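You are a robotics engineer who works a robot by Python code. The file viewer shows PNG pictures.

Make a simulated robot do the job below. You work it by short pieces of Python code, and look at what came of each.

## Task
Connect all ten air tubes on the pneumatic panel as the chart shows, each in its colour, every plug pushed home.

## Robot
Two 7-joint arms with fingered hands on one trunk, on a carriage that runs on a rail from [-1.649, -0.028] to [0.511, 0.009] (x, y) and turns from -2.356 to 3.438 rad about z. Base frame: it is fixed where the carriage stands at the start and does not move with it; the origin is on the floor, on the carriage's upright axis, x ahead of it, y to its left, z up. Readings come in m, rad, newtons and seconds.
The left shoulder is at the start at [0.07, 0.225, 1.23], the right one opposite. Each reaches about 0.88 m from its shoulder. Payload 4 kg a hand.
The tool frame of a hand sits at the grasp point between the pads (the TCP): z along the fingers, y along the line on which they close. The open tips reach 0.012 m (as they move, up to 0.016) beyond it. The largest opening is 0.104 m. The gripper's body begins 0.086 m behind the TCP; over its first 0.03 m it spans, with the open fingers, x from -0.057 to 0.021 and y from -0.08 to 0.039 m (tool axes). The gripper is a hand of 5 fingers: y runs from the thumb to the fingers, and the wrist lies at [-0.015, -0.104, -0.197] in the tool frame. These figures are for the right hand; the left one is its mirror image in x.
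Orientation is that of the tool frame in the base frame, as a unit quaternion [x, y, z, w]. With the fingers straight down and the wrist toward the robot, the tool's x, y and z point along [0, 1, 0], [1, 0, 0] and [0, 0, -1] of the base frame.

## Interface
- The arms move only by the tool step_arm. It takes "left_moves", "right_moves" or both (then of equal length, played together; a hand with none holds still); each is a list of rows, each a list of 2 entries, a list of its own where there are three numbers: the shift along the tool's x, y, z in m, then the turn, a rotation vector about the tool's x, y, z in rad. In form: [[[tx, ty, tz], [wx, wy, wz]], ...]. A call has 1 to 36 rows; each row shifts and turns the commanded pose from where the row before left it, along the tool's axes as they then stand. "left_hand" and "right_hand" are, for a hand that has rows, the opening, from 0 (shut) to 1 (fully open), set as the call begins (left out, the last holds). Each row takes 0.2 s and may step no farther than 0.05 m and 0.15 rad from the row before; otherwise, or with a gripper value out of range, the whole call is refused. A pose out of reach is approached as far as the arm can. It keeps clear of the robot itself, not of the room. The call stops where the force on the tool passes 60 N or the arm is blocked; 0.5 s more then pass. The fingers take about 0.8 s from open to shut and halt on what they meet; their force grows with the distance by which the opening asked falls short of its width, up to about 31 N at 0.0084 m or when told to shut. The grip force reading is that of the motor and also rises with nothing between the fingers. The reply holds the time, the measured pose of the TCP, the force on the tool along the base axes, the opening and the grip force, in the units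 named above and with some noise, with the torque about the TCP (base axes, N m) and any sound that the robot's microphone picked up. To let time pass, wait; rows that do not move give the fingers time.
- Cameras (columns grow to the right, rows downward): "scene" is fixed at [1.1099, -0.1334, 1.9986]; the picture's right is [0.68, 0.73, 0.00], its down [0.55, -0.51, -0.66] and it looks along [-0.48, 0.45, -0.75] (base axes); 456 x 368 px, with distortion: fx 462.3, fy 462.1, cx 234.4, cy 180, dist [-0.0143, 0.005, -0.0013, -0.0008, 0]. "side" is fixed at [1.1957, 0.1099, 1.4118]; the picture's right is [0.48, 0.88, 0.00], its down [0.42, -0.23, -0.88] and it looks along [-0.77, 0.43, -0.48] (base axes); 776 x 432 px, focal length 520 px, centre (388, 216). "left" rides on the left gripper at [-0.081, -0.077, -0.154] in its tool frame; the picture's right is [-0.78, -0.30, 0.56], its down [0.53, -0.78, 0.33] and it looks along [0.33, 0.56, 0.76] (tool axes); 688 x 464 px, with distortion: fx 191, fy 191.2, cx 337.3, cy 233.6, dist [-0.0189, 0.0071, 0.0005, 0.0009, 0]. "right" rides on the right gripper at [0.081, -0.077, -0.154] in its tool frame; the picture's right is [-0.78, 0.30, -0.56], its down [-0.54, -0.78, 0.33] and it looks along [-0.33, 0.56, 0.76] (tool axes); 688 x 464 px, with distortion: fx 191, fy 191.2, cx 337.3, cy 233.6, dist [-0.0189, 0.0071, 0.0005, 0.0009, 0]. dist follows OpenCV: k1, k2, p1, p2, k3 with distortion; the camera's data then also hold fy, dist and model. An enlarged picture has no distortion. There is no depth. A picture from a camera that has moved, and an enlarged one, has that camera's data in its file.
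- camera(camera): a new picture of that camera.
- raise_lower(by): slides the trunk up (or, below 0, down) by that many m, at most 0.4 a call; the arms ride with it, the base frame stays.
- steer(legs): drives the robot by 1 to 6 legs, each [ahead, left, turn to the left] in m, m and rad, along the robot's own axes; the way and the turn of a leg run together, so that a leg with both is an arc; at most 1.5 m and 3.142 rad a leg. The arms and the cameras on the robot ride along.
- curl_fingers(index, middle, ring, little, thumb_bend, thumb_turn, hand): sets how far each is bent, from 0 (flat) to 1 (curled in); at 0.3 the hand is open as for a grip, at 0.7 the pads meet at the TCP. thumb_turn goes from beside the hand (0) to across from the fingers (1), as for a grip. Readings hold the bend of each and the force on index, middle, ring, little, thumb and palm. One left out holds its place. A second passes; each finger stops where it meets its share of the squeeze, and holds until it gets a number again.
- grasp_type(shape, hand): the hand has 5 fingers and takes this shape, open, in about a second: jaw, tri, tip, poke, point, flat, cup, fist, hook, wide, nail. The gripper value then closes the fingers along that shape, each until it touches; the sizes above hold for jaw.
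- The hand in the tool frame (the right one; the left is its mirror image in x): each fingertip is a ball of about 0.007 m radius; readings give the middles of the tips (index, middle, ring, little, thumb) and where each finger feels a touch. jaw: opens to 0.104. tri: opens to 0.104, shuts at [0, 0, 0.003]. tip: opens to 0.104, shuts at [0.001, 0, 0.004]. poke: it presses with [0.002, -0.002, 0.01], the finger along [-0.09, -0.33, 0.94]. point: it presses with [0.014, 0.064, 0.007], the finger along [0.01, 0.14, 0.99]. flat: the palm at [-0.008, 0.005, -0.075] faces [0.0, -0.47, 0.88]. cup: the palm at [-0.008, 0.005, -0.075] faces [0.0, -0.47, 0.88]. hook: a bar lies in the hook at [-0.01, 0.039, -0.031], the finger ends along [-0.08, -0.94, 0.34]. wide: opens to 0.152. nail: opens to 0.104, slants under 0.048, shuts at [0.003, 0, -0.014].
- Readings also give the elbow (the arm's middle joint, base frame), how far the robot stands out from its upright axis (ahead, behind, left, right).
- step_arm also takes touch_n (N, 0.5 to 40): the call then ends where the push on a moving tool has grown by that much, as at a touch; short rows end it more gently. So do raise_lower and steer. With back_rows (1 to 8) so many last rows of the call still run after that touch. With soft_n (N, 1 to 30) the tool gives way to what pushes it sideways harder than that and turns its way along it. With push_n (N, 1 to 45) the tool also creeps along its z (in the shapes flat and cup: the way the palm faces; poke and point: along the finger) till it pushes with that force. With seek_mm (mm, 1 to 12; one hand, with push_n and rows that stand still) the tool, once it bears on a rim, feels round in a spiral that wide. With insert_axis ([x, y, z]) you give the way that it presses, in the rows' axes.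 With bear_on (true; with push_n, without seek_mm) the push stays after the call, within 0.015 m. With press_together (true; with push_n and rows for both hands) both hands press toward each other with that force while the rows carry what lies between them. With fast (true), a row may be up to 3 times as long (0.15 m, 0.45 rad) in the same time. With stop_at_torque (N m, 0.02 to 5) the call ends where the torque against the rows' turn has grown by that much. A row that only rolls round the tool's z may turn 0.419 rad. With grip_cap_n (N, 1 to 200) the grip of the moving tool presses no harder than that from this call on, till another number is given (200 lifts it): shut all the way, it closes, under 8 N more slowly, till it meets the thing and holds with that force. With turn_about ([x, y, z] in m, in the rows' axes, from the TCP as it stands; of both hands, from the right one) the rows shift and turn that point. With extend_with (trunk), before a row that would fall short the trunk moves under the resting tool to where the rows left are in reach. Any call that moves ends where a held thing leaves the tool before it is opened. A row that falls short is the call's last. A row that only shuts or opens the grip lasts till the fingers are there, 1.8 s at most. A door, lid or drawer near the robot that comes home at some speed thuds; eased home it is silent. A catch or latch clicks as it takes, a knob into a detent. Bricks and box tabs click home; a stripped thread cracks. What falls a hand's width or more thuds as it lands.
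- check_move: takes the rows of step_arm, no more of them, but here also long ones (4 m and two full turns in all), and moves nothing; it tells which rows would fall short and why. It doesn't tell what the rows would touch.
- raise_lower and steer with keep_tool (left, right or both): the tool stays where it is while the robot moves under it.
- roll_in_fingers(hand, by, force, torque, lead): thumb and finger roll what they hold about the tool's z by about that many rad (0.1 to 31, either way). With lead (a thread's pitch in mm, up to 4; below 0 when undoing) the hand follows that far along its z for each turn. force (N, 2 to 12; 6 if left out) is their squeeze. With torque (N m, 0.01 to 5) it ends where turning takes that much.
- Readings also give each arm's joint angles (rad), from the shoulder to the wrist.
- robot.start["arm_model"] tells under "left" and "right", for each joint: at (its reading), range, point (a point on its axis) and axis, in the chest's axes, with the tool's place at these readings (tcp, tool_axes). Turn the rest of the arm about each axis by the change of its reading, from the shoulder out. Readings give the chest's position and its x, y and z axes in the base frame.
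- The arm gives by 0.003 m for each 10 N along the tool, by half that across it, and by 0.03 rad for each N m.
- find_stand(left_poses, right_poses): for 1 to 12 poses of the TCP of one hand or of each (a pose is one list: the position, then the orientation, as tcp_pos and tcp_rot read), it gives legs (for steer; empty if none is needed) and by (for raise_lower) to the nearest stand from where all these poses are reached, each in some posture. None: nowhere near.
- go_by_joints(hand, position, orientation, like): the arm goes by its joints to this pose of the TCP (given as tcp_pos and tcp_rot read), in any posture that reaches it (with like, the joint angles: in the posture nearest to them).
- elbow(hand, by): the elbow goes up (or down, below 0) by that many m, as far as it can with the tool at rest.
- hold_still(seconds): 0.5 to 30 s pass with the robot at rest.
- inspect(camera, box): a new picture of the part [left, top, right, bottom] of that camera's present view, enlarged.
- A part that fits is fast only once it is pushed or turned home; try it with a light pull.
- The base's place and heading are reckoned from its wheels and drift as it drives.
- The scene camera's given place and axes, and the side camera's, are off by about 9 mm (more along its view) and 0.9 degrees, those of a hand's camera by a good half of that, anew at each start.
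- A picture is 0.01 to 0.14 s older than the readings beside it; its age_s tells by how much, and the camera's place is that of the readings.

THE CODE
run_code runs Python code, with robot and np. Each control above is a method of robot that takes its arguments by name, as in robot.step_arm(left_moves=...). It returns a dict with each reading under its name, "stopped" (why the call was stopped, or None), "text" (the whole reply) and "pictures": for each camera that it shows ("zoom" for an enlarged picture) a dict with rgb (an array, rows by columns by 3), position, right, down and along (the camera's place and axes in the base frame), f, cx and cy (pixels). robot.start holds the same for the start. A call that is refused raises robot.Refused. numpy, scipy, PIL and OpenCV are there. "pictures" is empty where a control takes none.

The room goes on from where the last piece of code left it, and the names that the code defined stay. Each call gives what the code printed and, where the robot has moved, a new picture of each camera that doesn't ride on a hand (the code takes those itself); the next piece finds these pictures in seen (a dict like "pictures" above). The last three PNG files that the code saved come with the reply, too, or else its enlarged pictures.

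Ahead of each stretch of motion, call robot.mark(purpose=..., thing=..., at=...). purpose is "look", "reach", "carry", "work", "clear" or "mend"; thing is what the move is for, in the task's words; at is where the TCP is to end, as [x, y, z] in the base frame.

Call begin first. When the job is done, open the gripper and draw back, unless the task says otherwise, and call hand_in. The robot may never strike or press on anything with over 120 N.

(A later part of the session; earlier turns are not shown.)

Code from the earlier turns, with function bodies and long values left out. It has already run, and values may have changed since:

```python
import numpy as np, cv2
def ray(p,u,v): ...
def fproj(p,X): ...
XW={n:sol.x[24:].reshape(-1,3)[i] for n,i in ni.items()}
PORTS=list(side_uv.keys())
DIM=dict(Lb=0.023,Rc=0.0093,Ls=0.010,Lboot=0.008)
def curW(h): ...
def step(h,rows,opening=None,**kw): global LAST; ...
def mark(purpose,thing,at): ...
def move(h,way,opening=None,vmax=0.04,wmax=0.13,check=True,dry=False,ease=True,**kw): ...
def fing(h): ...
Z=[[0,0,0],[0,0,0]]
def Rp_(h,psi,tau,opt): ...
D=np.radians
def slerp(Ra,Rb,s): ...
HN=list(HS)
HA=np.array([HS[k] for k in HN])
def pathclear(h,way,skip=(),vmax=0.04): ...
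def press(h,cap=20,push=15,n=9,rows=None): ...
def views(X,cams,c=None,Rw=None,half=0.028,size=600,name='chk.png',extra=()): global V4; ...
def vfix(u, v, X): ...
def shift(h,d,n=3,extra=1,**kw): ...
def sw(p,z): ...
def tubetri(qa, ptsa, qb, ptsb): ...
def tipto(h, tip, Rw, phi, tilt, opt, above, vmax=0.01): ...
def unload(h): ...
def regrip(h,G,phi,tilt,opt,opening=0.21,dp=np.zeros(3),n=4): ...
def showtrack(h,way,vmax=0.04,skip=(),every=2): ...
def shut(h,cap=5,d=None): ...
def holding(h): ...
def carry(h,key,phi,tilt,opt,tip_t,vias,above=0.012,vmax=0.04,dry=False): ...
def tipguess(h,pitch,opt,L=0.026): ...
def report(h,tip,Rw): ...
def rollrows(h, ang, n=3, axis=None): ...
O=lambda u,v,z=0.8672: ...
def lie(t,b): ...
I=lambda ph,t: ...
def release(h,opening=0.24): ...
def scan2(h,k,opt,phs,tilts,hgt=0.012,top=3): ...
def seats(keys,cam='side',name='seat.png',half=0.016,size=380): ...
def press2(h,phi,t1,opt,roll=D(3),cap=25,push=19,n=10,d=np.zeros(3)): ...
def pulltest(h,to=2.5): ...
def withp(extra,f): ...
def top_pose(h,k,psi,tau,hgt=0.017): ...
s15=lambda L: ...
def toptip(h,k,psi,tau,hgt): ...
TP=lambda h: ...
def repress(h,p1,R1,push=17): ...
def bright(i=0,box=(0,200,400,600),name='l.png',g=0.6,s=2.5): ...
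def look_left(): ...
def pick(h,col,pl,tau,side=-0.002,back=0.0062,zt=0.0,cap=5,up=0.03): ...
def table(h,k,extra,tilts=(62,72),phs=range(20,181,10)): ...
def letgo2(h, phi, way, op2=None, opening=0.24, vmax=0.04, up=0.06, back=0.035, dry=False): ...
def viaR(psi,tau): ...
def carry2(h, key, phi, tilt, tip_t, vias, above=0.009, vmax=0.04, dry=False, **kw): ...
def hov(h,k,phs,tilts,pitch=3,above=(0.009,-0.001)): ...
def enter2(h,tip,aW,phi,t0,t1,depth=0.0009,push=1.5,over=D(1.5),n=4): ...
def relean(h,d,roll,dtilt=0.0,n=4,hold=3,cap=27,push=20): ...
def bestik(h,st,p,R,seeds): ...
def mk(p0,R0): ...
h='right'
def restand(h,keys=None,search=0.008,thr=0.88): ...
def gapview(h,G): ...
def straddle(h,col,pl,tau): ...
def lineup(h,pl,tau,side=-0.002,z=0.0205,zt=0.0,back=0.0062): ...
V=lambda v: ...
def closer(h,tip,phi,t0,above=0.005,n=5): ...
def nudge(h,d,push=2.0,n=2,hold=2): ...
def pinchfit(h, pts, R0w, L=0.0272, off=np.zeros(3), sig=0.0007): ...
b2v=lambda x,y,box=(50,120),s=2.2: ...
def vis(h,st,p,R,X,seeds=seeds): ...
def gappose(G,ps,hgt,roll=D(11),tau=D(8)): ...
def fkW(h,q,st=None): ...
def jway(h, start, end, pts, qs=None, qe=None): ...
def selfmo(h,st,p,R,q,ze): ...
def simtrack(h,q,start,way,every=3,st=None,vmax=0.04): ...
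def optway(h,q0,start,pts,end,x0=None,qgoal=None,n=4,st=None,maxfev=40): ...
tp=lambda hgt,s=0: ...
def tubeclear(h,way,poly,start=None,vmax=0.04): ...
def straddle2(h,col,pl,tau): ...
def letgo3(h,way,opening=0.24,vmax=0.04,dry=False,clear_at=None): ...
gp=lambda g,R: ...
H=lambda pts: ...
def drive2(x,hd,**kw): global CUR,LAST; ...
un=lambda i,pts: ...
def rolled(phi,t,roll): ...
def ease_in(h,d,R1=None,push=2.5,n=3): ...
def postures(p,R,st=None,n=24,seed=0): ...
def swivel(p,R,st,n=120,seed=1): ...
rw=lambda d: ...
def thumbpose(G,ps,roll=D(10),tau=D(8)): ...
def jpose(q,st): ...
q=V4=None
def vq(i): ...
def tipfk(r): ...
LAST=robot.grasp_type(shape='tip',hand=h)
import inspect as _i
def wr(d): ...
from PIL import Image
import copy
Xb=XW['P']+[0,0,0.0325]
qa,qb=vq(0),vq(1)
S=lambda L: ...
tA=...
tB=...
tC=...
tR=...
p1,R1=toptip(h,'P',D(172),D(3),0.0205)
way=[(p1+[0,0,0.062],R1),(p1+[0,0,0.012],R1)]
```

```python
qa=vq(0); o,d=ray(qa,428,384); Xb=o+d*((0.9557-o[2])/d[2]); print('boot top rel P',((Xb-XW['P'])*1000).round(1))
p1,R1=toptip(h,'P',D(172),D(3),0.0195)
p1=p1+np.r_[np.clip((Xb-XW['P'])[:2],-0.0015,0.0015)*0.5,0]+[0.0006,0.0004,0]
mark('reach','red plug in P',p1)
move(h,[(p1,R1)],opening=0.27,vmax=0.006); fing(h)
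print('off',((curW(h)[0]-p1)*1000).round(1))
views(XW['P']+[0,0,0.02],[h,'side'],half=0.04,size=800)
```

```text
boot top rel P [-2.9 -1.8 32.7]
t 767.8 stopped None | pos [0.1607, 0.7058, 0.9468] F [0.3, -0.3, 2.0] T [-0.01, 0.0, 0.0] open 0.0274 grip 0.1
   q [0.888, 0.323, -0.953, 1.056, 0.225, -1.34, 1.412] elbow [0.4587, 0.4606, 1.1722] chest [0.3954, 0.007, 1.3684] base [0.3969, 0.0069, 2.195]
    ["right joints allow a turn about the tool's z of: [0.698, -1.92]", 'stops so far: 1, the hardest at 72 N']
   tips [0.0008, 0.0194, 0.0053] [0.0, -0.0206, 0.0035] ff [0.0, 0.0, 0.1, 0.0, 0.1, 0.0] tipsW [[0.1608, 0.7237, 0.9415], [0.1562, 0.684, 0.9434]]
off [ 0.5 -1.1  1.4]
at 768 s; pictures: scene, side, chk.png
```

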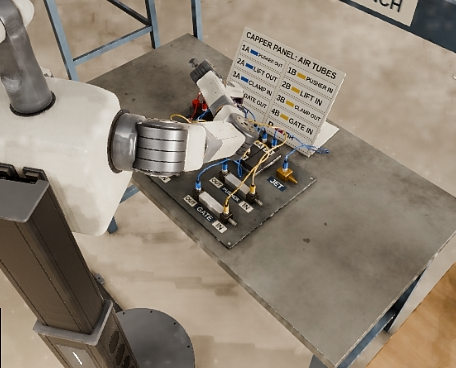

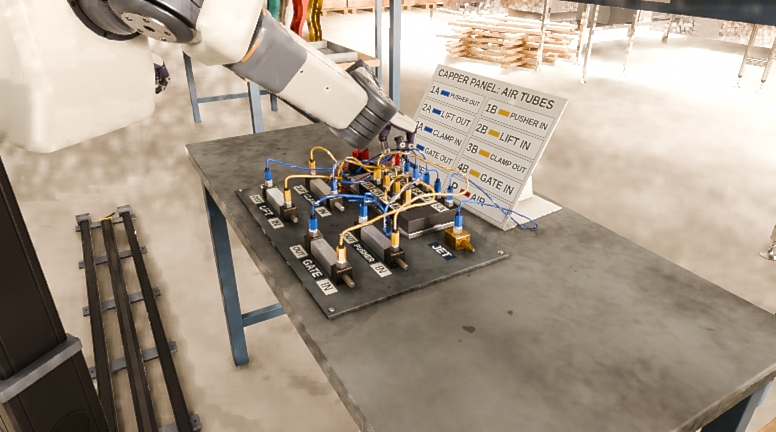

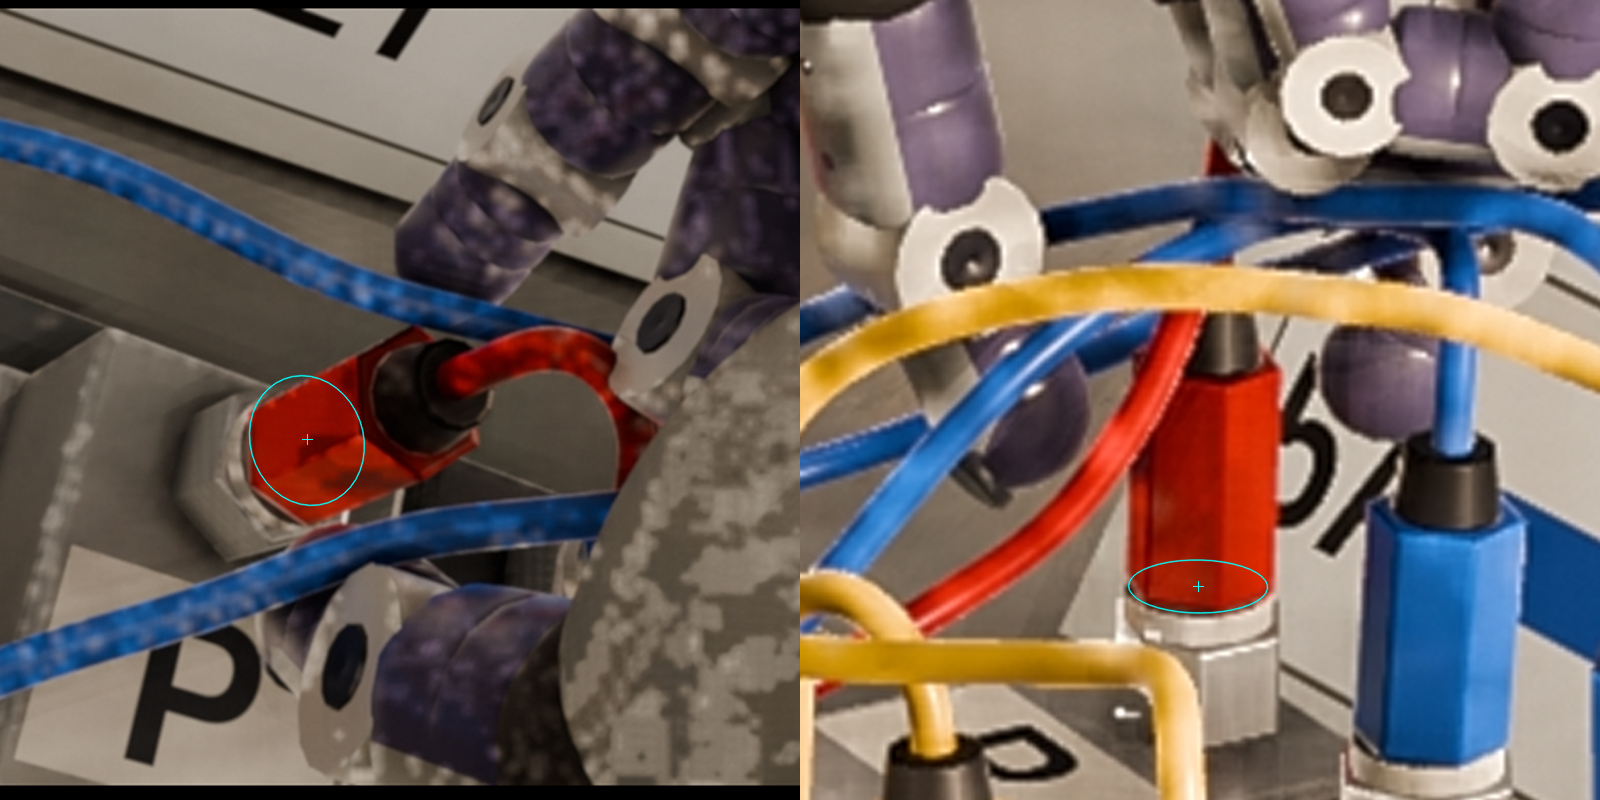

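```python
seats(['P','1A','2A'],half=0.012,size=520)
```

```text
at 768 s; pictures: seat.png
```

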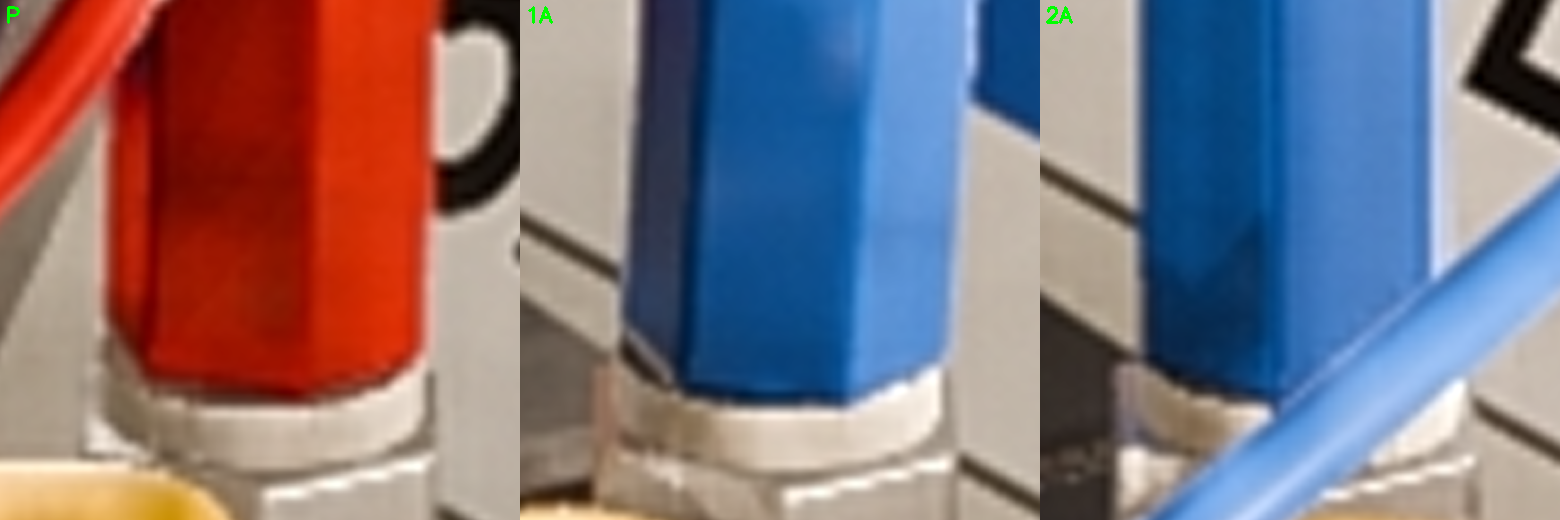

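```python
p0,R=curW(h)
mark('work','red plug in P',p0-[0,0,0.002])
step(h,[Z],opening=0,grip_cap_n=22); fing(h)
print(holding(h))
if holding(h) and np.linalg.norm(LAST[h+'_wrist_force'])<9:
    p0,R=curW(h)
    press(h,22,17,rows=[Z]+[[[float(v) for v in R.T@np.array([0.0004,0.0003,0])],[0,0,0]]]*4+[Z]*2)
seats(['P','1A','2A'],half=0.012,size=520)
```

```text
t 769.4 stopped None | pos [0.1603, 0.7068, 0.9472] F [-1.6, 1.0, 0.4] T [0.03, 0.01, -0.01] open 0.0082 grip 22.2
   q [0.888, 0.325, -0.951, 1.056, 0.225, -1.339, 1.414] elbow [0.4587, 0.4606, 1.1722] chest [0.3956, 0.0075, 1.3683] base [0.3969, 0.0069, 2.195]
    ['right_touch: [[0.0025, 0.0071, 0.0044], -, -, -, [-0.0008, -0.0055, 0.0023]]', "right joints allow a turn about the tool's z of: [0.698, -1.92]", 'stops so far: 1, the hardest at 72 N']
   tips [0.0032, 0.0101, 0.0044] [-0.0017, -0.0107, 0.0022] ff [19.9, 0.0, 0.0, 0.1, 18.8, 0.0] tipsW [[0.1567, 0.7158, 0.9429], [0.1589, 0.6945, 0.945]]
True
t 771.0 stopped None | pos [0.1583, 0.7074, 0.9438] F [-1.8, -0.7, 16.3] T [-0.03, 0.03, 0.0] open 0.0052 grip 21.7
   q [0.885, 0.319, -0.949, 1.038, 0.216, -1.316, 1.415] elbow [0.4582, 0.459, 1.171] chest [0.3947, 0.0023, 1.3686] base [0.3969, 0.0069, 2.195]
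    ['right_touch: [[0.0007, 0.006, 0.0035], -, -, -, [-0.0027, -0.0061, 0.0015]]', "right joints allow a turn about the tool's z of: [0.698, -1.92]", 'stops so far: 1, the hardest at 72 N']
   tips [0.002, 0.0093, 0.0041] [-0.0037, -0.0106, 0.0024] ff [24.6, 0.0, 0.1, 0.0, 25.5, 0.1] tipsW [[0.1558, 0.7155, 0.9399], [0.1588, 0.695, 0.9411]]
moved [-2.   0.6 -3.4]
at 771 s; pictures: scene, side, seat.png
```

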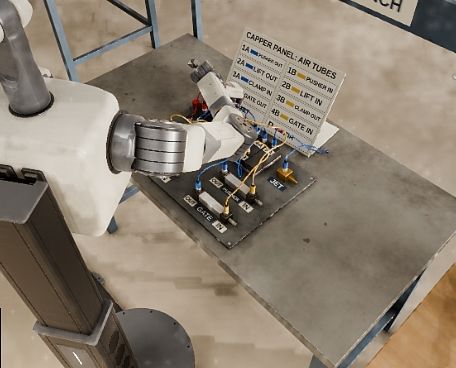

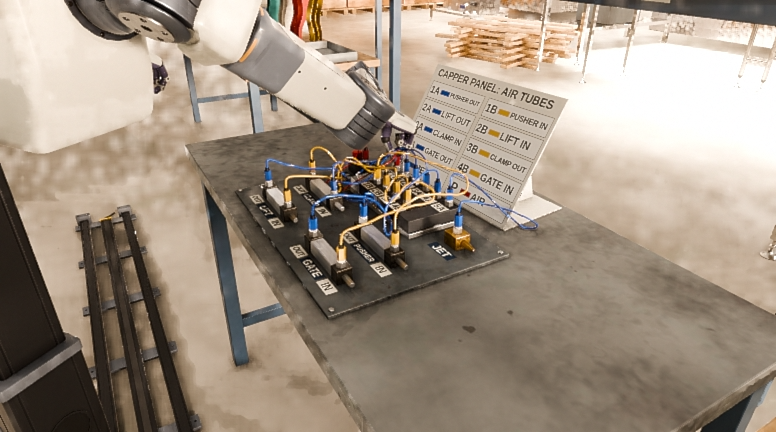

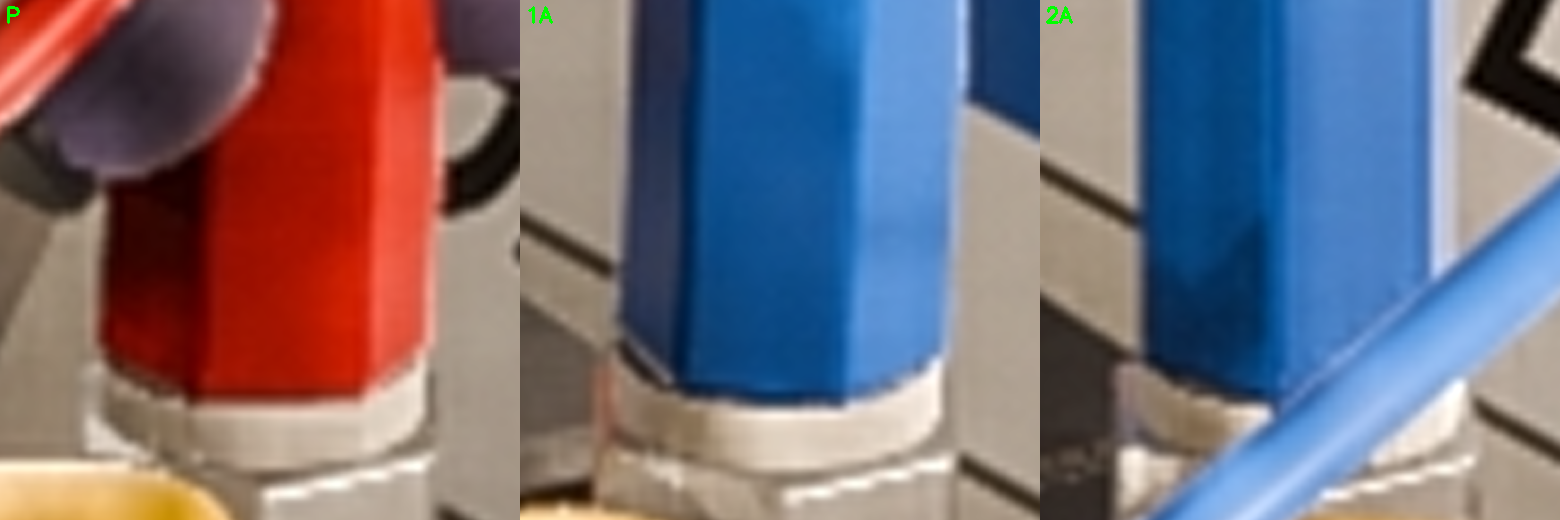

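```python
p0,R=curW(h)
mark('clear','red plug in P',p0+[0,0,0.1])
shift(h,[-0.001,0,0.008],2,extra=0); fing(h)
p0,R=curW(h)
rows=[wr([0,0,0.003]),wr([0,0,0.002]),wr([0,0,0.003]),wr([0,0,0.006])]
step(h,rows,opening=0.66); fing(h)
views(XW['P']+[0,0,0.03],[h,'side'],half=0.06,size=800)
```

```text
t 771.8 stopped None | pos [0.1595, 0.7062, 0.9455] F [-2.4, 0.3, 6.3] T [0.02, 0.03, -0.02] open 0.005 grip 22.0
   q [0.883, 0.323, -0.946, 1.051, 0.216, -1.326, 1.414] elbow [0.4586, 0.4592, 1.1728] chest [0.3948, 0.0058, 1.369] base [0.3969, 0.0069, 2.195]
    ['right_touch: [[0.0016, 0.0066, 0.0039], -, -, -, [-0.0032, -0.0075, 0.0023]]', "right joints allow a turn about the tool's z of: [0.698, -1.92]", 'stops so far: 1, the hardest at 72 N']
   tips [0.002, 0.0093, 0.0041] [-0.0031, -0.0121, 0.0012] ff [24.1, 0.0, 0.0, 0.0, 23.7, 0.0] tipsW [[0.157, 0.7143, 0.9415], [0.1593, 0.6924, 0.9441]]
t 773.0 stopped None | pos [0.1612, 0.7068, 0.9566] F [0.1, 0.8, 0.4] T [-0.02, 0.0, 0.02] open 0.0685 grip 0.1
   q [0.89, 0.332, -0.937, 1.08, 0.223, -1.36, 1.401] elbow [0.4596, 0.4631, 1.1749] chest [0.394, 0.0066, 1.3683] base [0.3969, 0.0069, 2.195]
    ["right joints allow a turn about the tool's z of: [0.698, -1.92]", 'stops so far: 1, the hardest at 72 N']
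   tips [0.0002, 0.0425, 0.0037] [0.0002, -0.0424, 0.0033] ff [0.0, 0.0, 0.1, 0.0, 0.0, 0.1] tipsW [[0.1651, 0.7475, 0.9529], [0.1535, 0.6634, 0.9534]]
at 773 s; pictures: scene, side, chk.png
```

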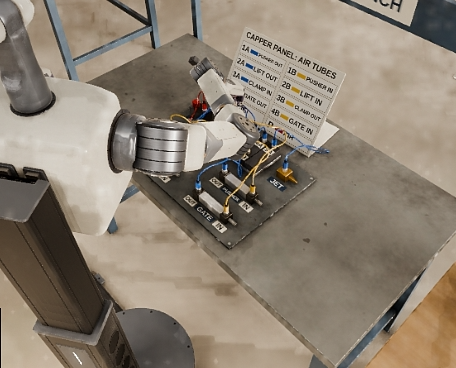

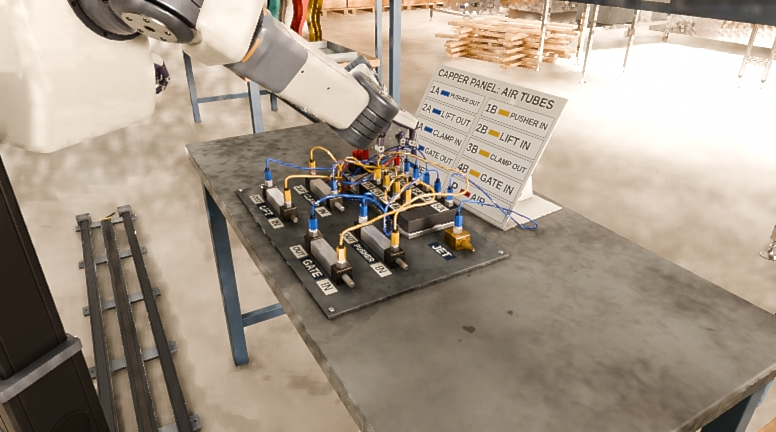

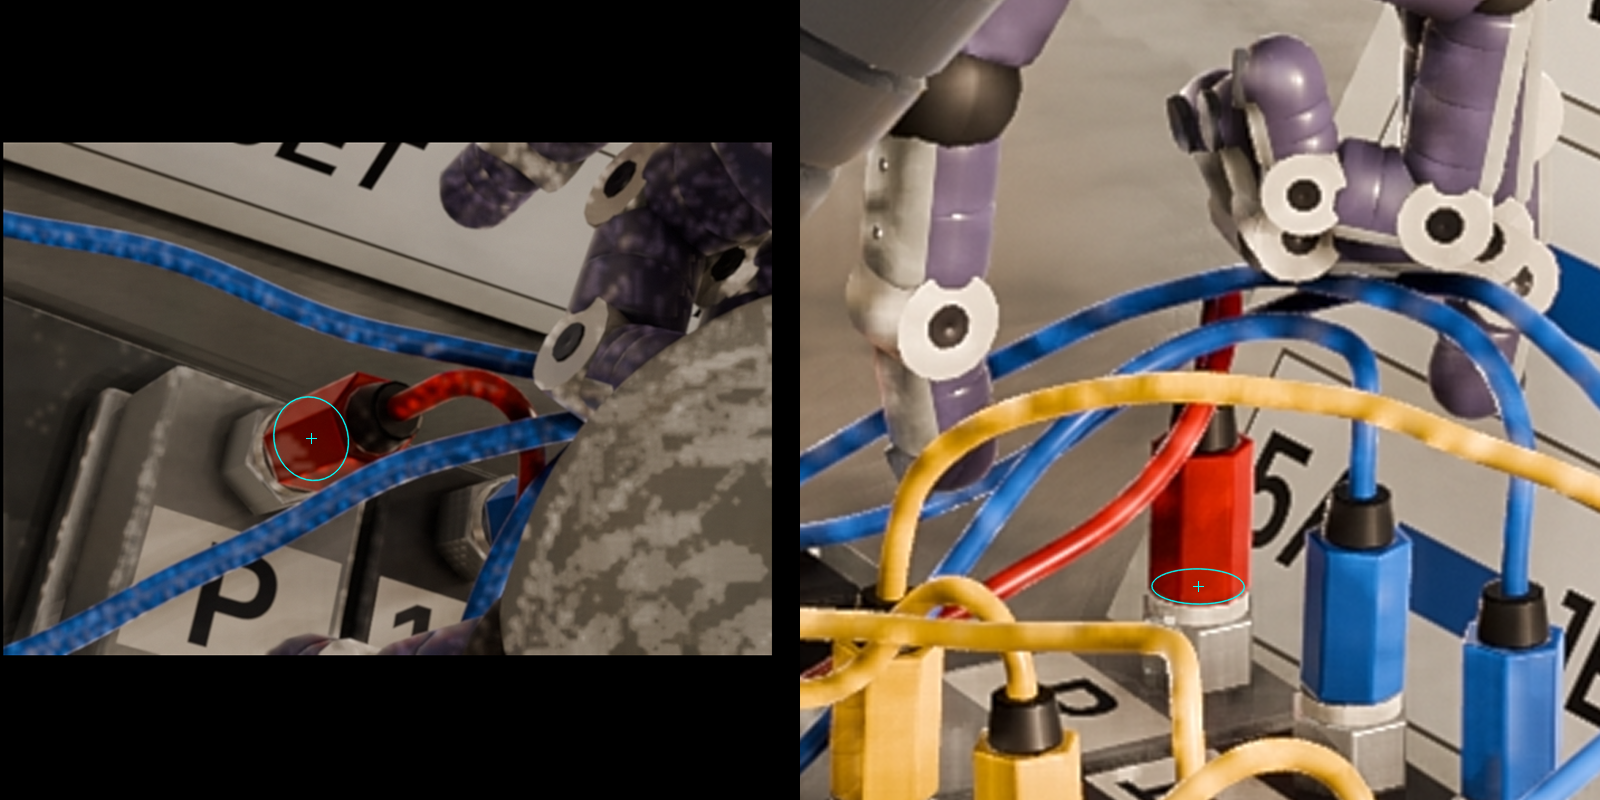

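```python
p0,R=curW(h)
for tgt,ps,ta in (([0.20,0.48,1.14],195,10),([0.18,0.42,1.15],205,10),([0.15,0.40,1.14],215,15)):
    way=[(p0+[0,0,0.075],R),(p0+[0.002,-0.04,0.135],slerp(R,Rp_(h,D(ps),D(ta),1),0.2) if False else R),(np.array(tgt),Rp_(h,D(ps),D(ta),1))]
    print(tgt,move(h,way,vmax=0.04,dry=True)); showtrack(h,way,vmax=0.04,every=3)
```

```text
11 rows; check: every row is in reach
right fingertips at the last pose, as now bent (base frame): [[0.189, 0.523, 1.135], [0.217, 0.482, 1.184], [0.235, 0.485, 1.188], [0.249, 0.487, 1.194], [0.211, 0.44, 1.136]]
[0.2, 0.48, 1.14] True
0 [0.16  0.705 0.973] (0.021, 'i_tip', 'pP') [ 0.9   0.35 -0.93  1.12  0.24 -1.4   1.4 ] 0.0 0.61 [0.46 0.47 1.18]
3 [0.161 0.686 1.073] (0.1215, 'i_tip', 'pP') [ 1.    0.41 -0.92  1.36  0.33 -1.65  1.38] 0.0 0.35 [0.47 0.49 1.21]
6 [0.171 0.599 1.122] (0.1737, 'i_tip', 'p1B') [ 1.    0.54 -0.96  1.78  0.47 -1.79  1.44] 0.0 0.22 [0.52 0.5  1.22]
9 [0.196 0.494 1.14 ] (0.1976, 'i_tip', 'pCLAMP_IN') [ 1.    0.67 -1.05  2.18  0.59 -1.81  1.58] 0.0 0.19 [0.55 0.5  1.23]
10 [0.2  0.48 1.14] (0.1991, 'i_tip', 'pCLAMP_IN') [ 1.02  0.68 -1.09  2.22  0.6  -1.81  1.61] 0.0 0.2 [0.56 0.51 1.23]
13 rows; check: every row is in reach
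right fingertips at the last pose, as now bent (base frame): [[0.162, 0.46, 1.145], [0.197, 0.425, 1.194], [0.214, 0.431, 1.198], [0.227, 0.435, 1.205], [0.198, 0.383, 1.146]]
[0.18, 0.42, 1.15] True
0 [0.16  0.705 0.972] (0.0203, 'i_tip', 'pP') [ 0.9   0.35 -0.93  1.12  0.24 -1.4   1.4 ] 0.0 0.61 [0.46 0.47 1.18]
3 [0.16  0.689 1.069] (0.1173, 'i_tip', 'pP') [ 1.    0.41 -0.92  1.34  0.33 -1.64  1.38] 0.0 0.37 [0.47 0.49 1.21]
6 [0.165 0.609 1.119] (0.1709, 'i_tip', 'p1B') [ 1.01  0.52 -0.96  1.72  0.46 -1.77  1.42] 0.0 0.24 [0.51 0.5  1.22]
9 [0.173 0.506 1.145] (0.2034, 'i_tip', 'pCLAMP_IN') [ 1.05  0.61 -1.06  2.08  0.6  -1.8   1.51] 0.0 0.21 [0.53 0.51 1.23]
12 [0.18 0.42 1.15] (0.2073, 't_tip', 'pLIFT_IN') [ 1.13  0.61 -1.21  2.3   0.67 -1.79  1.65] 0.0 0.21 [0.53 0.51 1.25]
13 rows; check: every row is in reach
right fingertips at the last pose, as now bent (base frame): [[0.126, 0.436, 1.135], [0.169, 0.41, 1.182], [0.186, 0.419, 1.185], [0.198, 0.426, 1.19], [0.175, 0.367, 1.136]]
[0.15, 0.4, 1.14] True
0 [0.16  0.705 0.973] (0.021, 'i_tip', 'pP') [ 0.9   0.35 -0.93  1.12  0.24 -1.4   1.4 ] 0.0 0.61 [0.46 0.47 1.18]
3 [0.161 0.686 1.074] (0.1224, 'i_tip', 'pP') [ 1.    0.41 -0.92  1.36  0.33 -1.66  1.38] 0.0 0.35 [0.47 0.49 1.21]
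6 [0.161 0.601 1.116] (0.1699, 'i_tip', 'p1B') [ 0.99  0.54 -0.96  1.75  0.49 -1.72  1.39] 0.0 0.29 [0.51 0.5  1.21]
9 [0.156 0.491 1.136] (0.1987, 'i_tip', 'pCLAMP_IN') [ 1.    0.62 -1.04  2.08  0.62 -1.66  1.43] 0.0 0.35 [0.54 0.5  1.22]
12 [0.15 0.4  1.14] (0.2009, 't_tip', 'pLIFT_IN') [ 1.04  0.6  -1.17  2.27  0.64 -1.61  1.51] 0.0 0.25 [0.53 0.51 1.23]
at 773 s; pictures: scene, side
```

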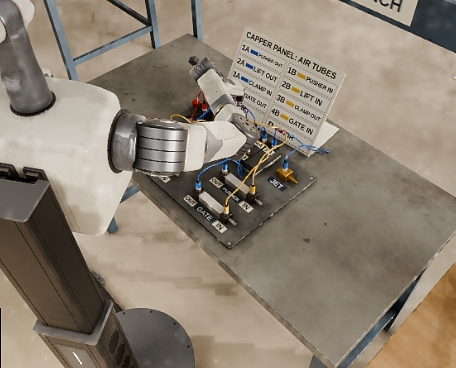

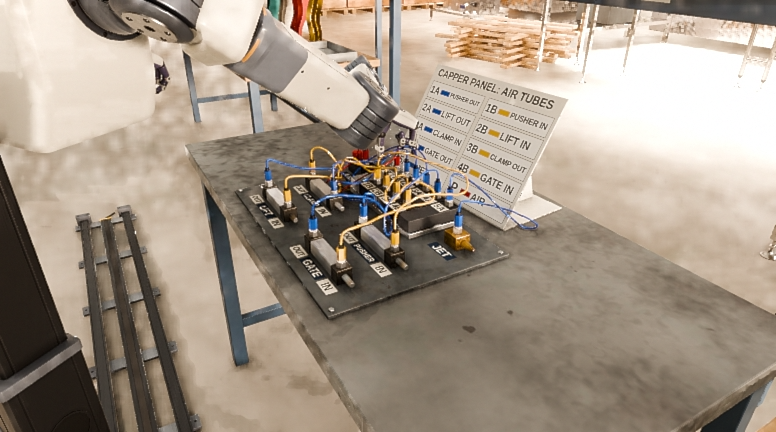

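```python
p0,R=curW(h)
tgt=np.array([0.18,0.42,1.15])
way=[(p0+[0,0,0.075],R),(p0+[0.002,-0.04,0.135],R),(tgt,Rp_(h,D(205),D(10),1))]
mark('clear','air tubes',tgt)
move(h,way,opening=1.0,vmax=0.04); fing(h)
print(PORTS)
seats(PORTS[:10],name='seatA.png',half=0.014,size=380)
seats(PORTS[10:],name='seatB.png',half=0.014,size=380)
```

```text
t 776.1 stopped None | pos [0.1804, 0.4223, 1.148] F [0.0, 0.8, 0.5] T [0.04, -0.02, 0.02] open 0.0973 grip 0.0
   q [0.855, 0.487, -0.934, 2.295, 0.485, -1.943, 1.405] elbow [0.513, 0.4734, 1.1755] chest [0.395, 0.0066, 1.368] base [0.3969, 0.0069, 2.195]
    ["right joints allow a turn about the tool's z of: [1.222, -4.538]", 'stops so far: 1, the hardest at 72 N']
   tips [0.0, 0.0582, 0.0025] [0.0009, -0.0595, 0.0026] ff [0.1, 0.1, 0.0, 0.1, 0.1, 0.0] tipsW [[0.1545, 0.4735, 1.1457], [0.2036, 0.3665, 1.1455]]
['LIFT_OUT', 'LIFT_IN', 'CLAMP_OUT', 'CLAMP_IN', 'GATE_OUT', 'GATE_IN', 'PUSHER_OUT', 'PUSHER_IN', 'AIR', 'JET', 'P', '1A', '2A', '3A', '4A', '5A', '1B', '2B', '3B', '4B']
at 779 s; pictures: scene, side, seatA.png, seatB.png
```

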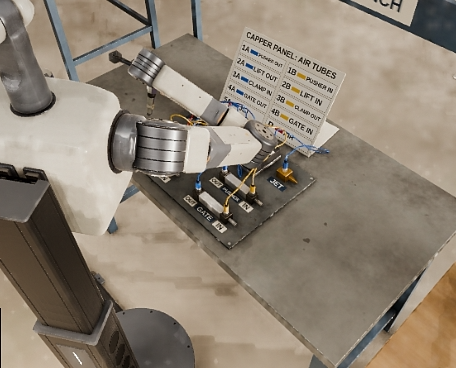

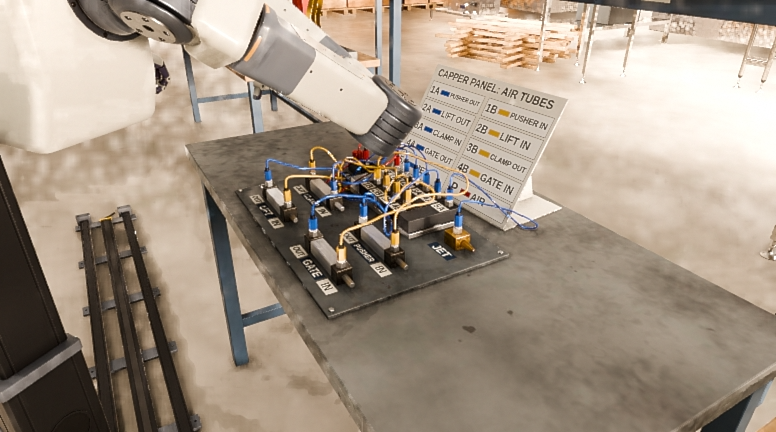

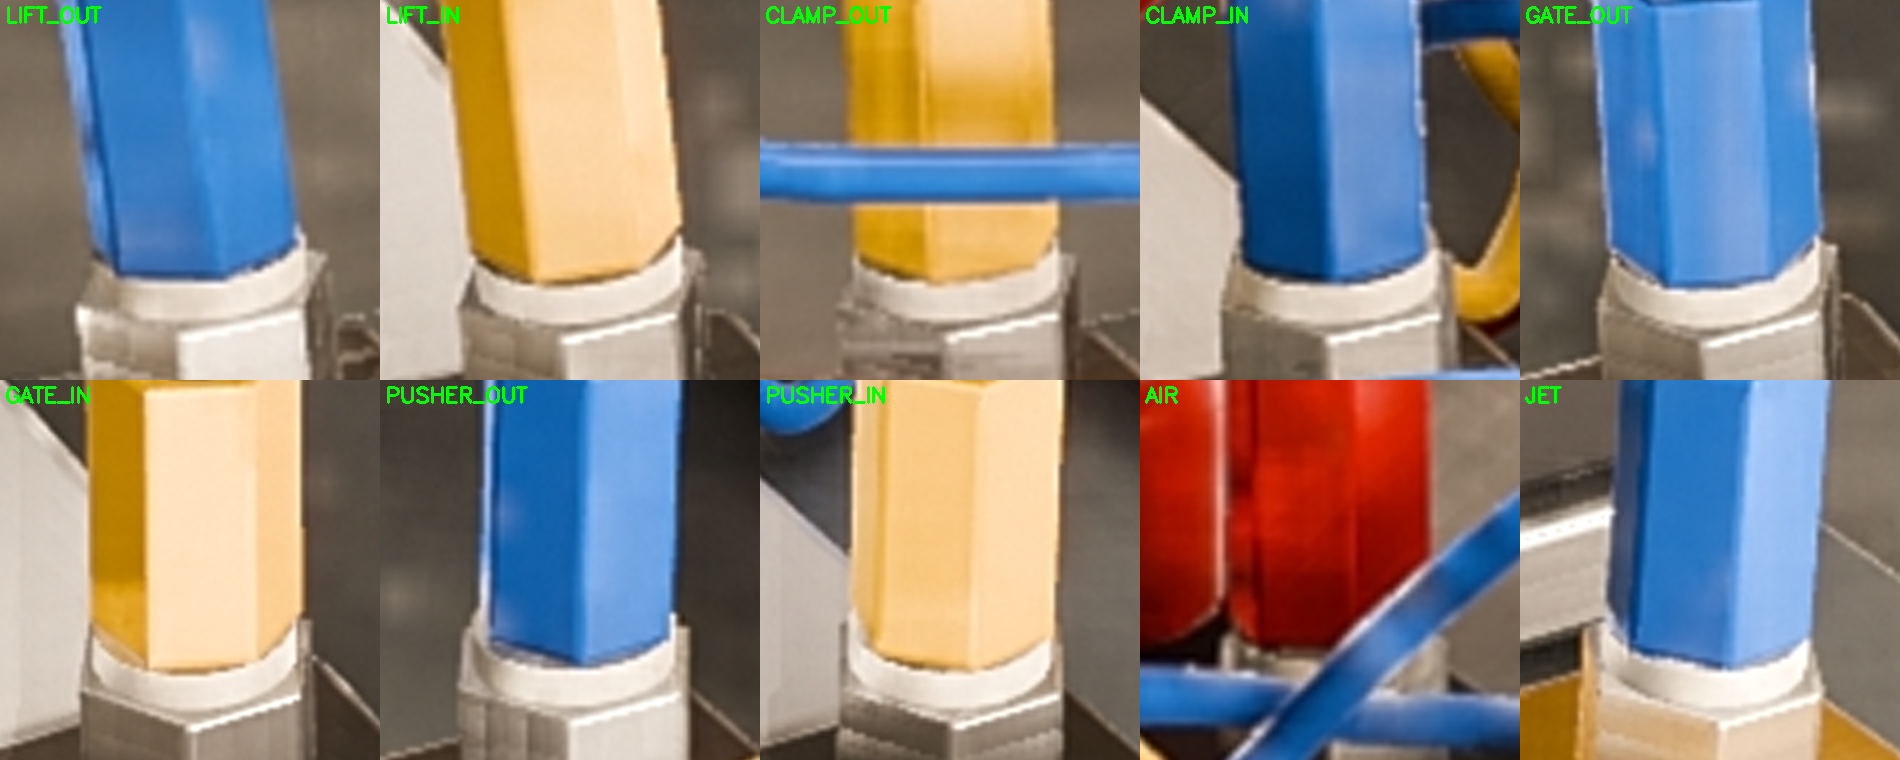

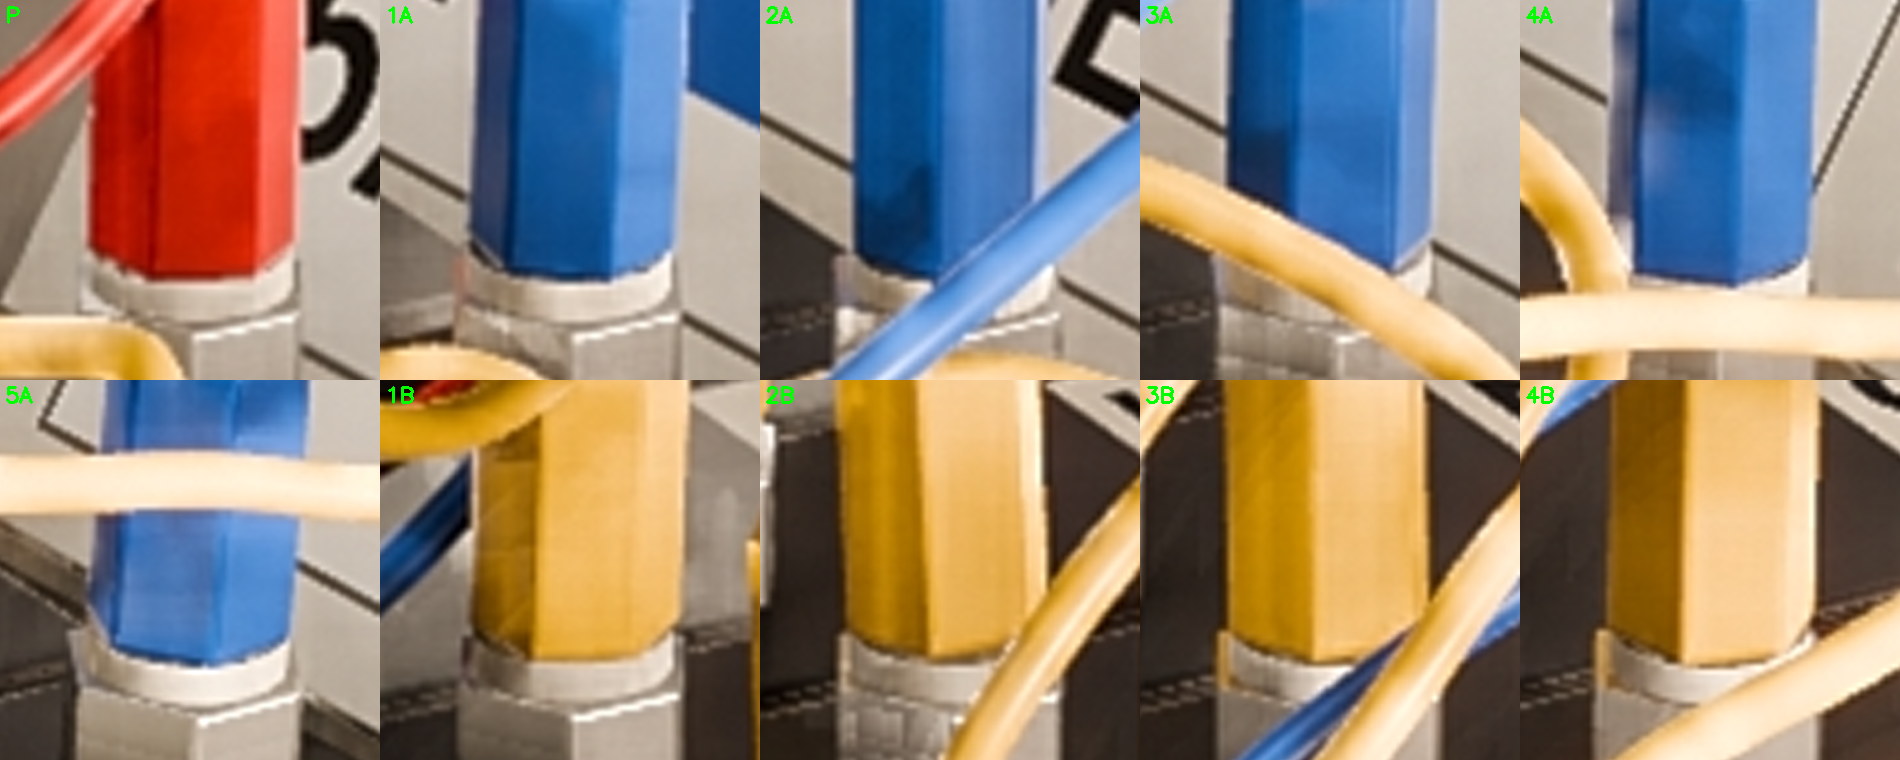

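```python
a=robot.inspect(camera='side',box=[395,55,580,240])['pictures']['zoom']
Image.fromarray(a['rgb']).save('chart.png')
b=robot.inspect(camera='side',box=[235,125,545,305])['pictures']['zoom']
Image.fromarray(cv2.resize(b['rgb'],None,fx=1600/b['rgb'].shape[1],fy=1600/b['rgb'].shape[1],interpolation=cv2.INTER_CUBIC)).save('panel.png')
q=robot.camera(camera='right')['pictures']['right']
Image.fromarray(cv2.resize(q['rgb'],None,fx=2.3,fy=2.3,interpolation=cv2.INTER_CUBIC)).save('hand.png')
```

```text
at 782 s; pictures: chart.png, panel.png, hand.png
```

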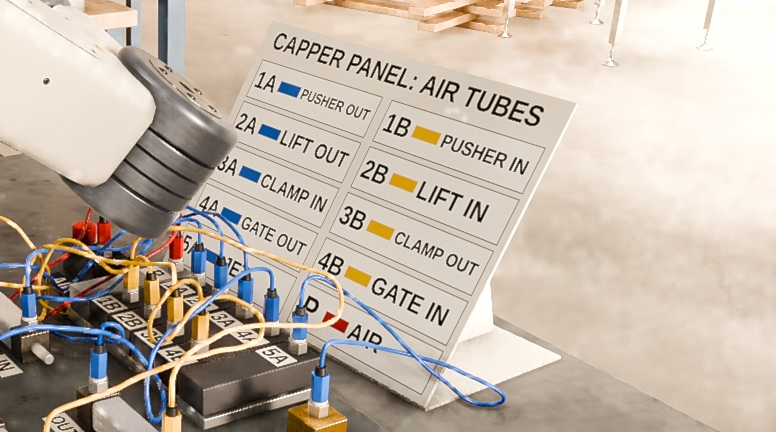

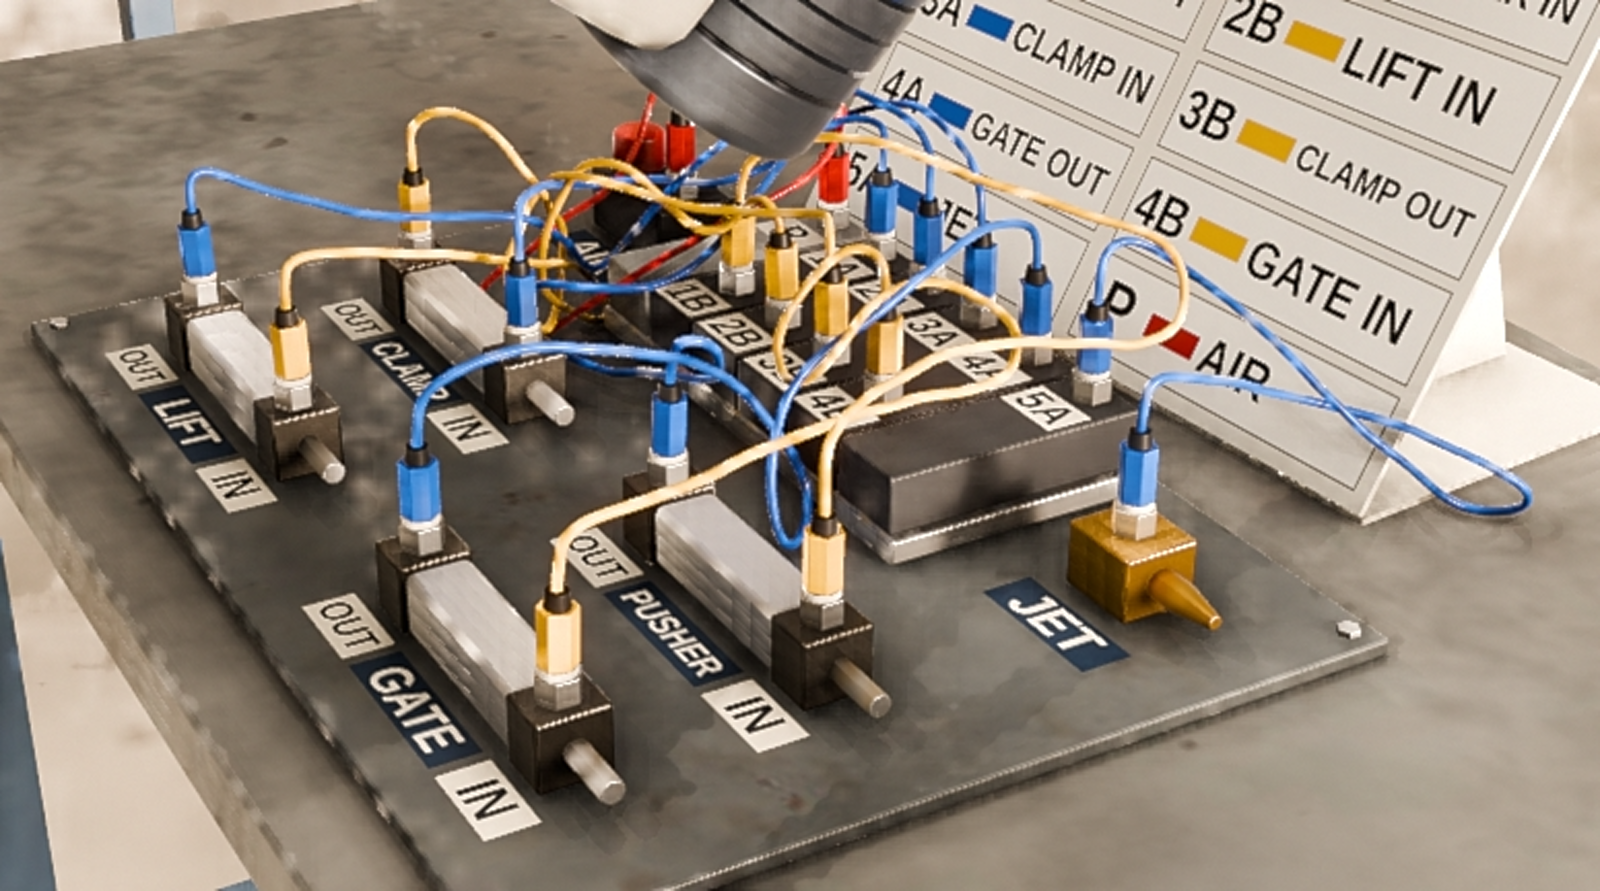

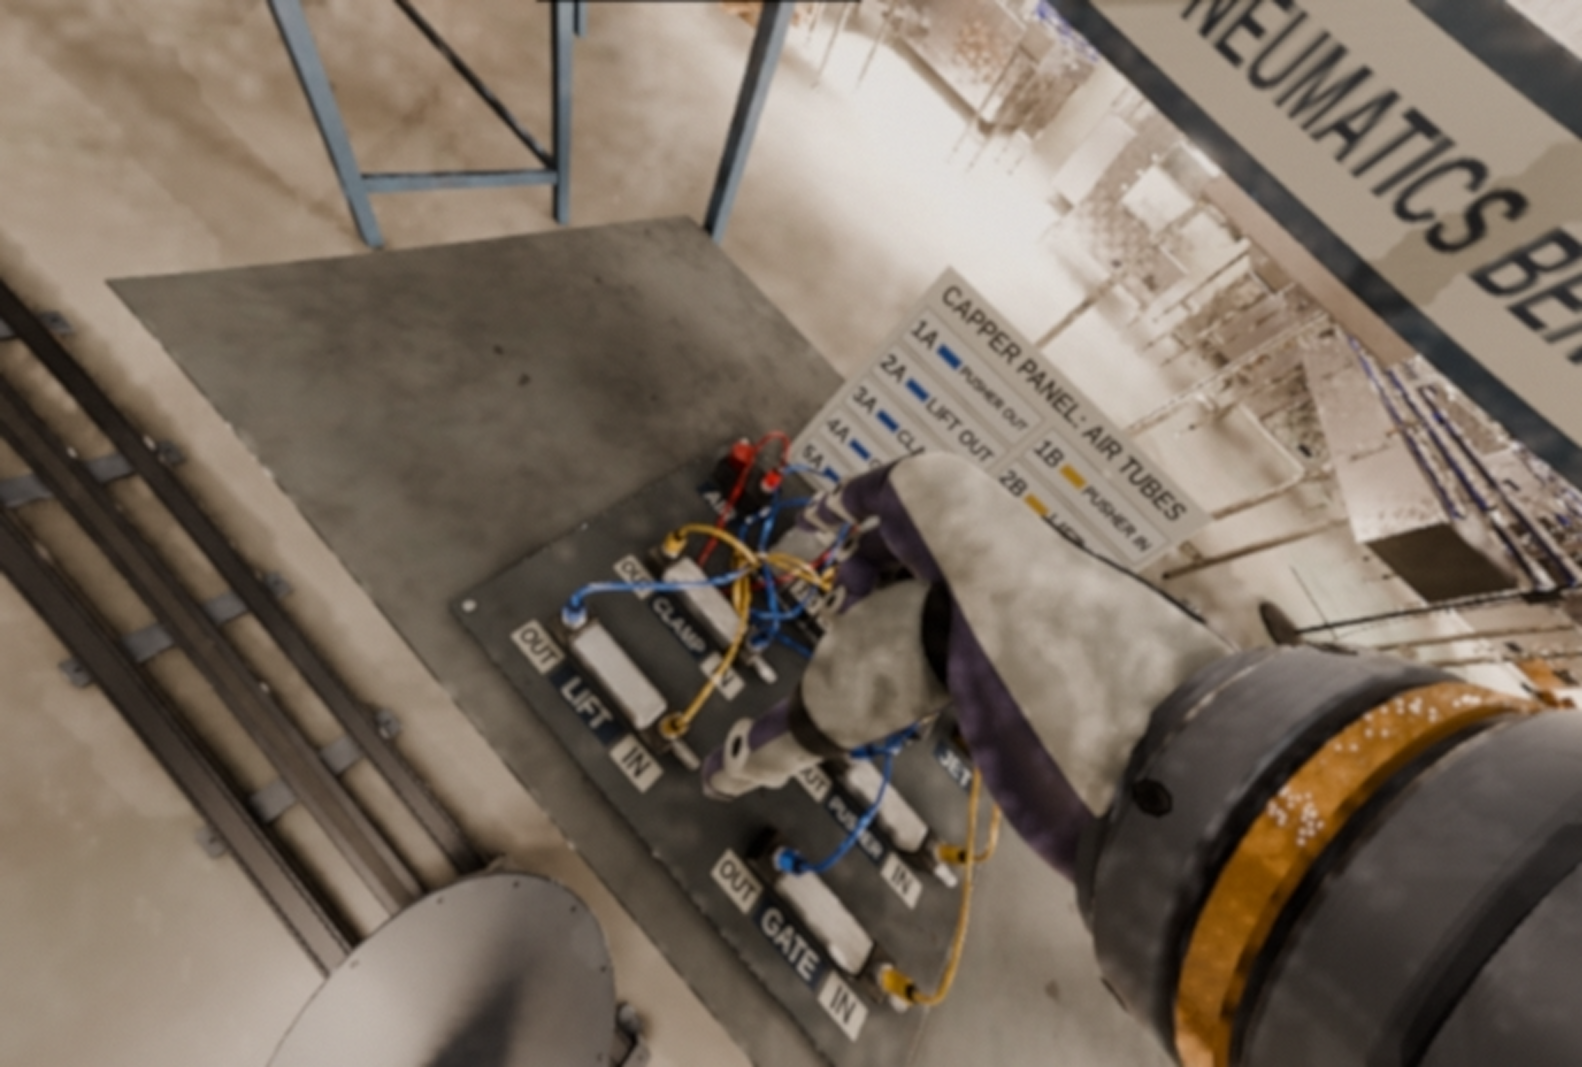

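```python
b=robot.inspect(camera='side',box=[355,160,485,240])['pictures']['zoom']
Image.fromarray(cv2.resize(b['rgb'],None,fx=1500/b['rgb'].shape[1],fy=1500/b['rgb'].shape[1],interpolation=cv2.INTER_CUBIC)).save('z1.png')
b=robot.inspect(camera='scene',box=[190,120,310,225])['pictures']['zoom']
Image.fromarray(cv2.resize(b['rgb'],None,fx=1300/b['rgb'].shape[1],fy=1300/b['rgb'].shape[1],interpolation=cv2.INTER_CUBIC)).save('z2.png')
b=robot.inspect(camera='right',box=[270,180,390,300])['pictures']['zoom']
Image.fromarray(cv2.resize(b['rgb'],None,fx=1500/b['rgb'].shape[1],fy=1500/b['rgb'].shape[1],interpolation=cv2.INTER_CUBIC)).save('z3.png')
```

```text
at 786 s; pictures: z1.png, z2.png, z3.png
```

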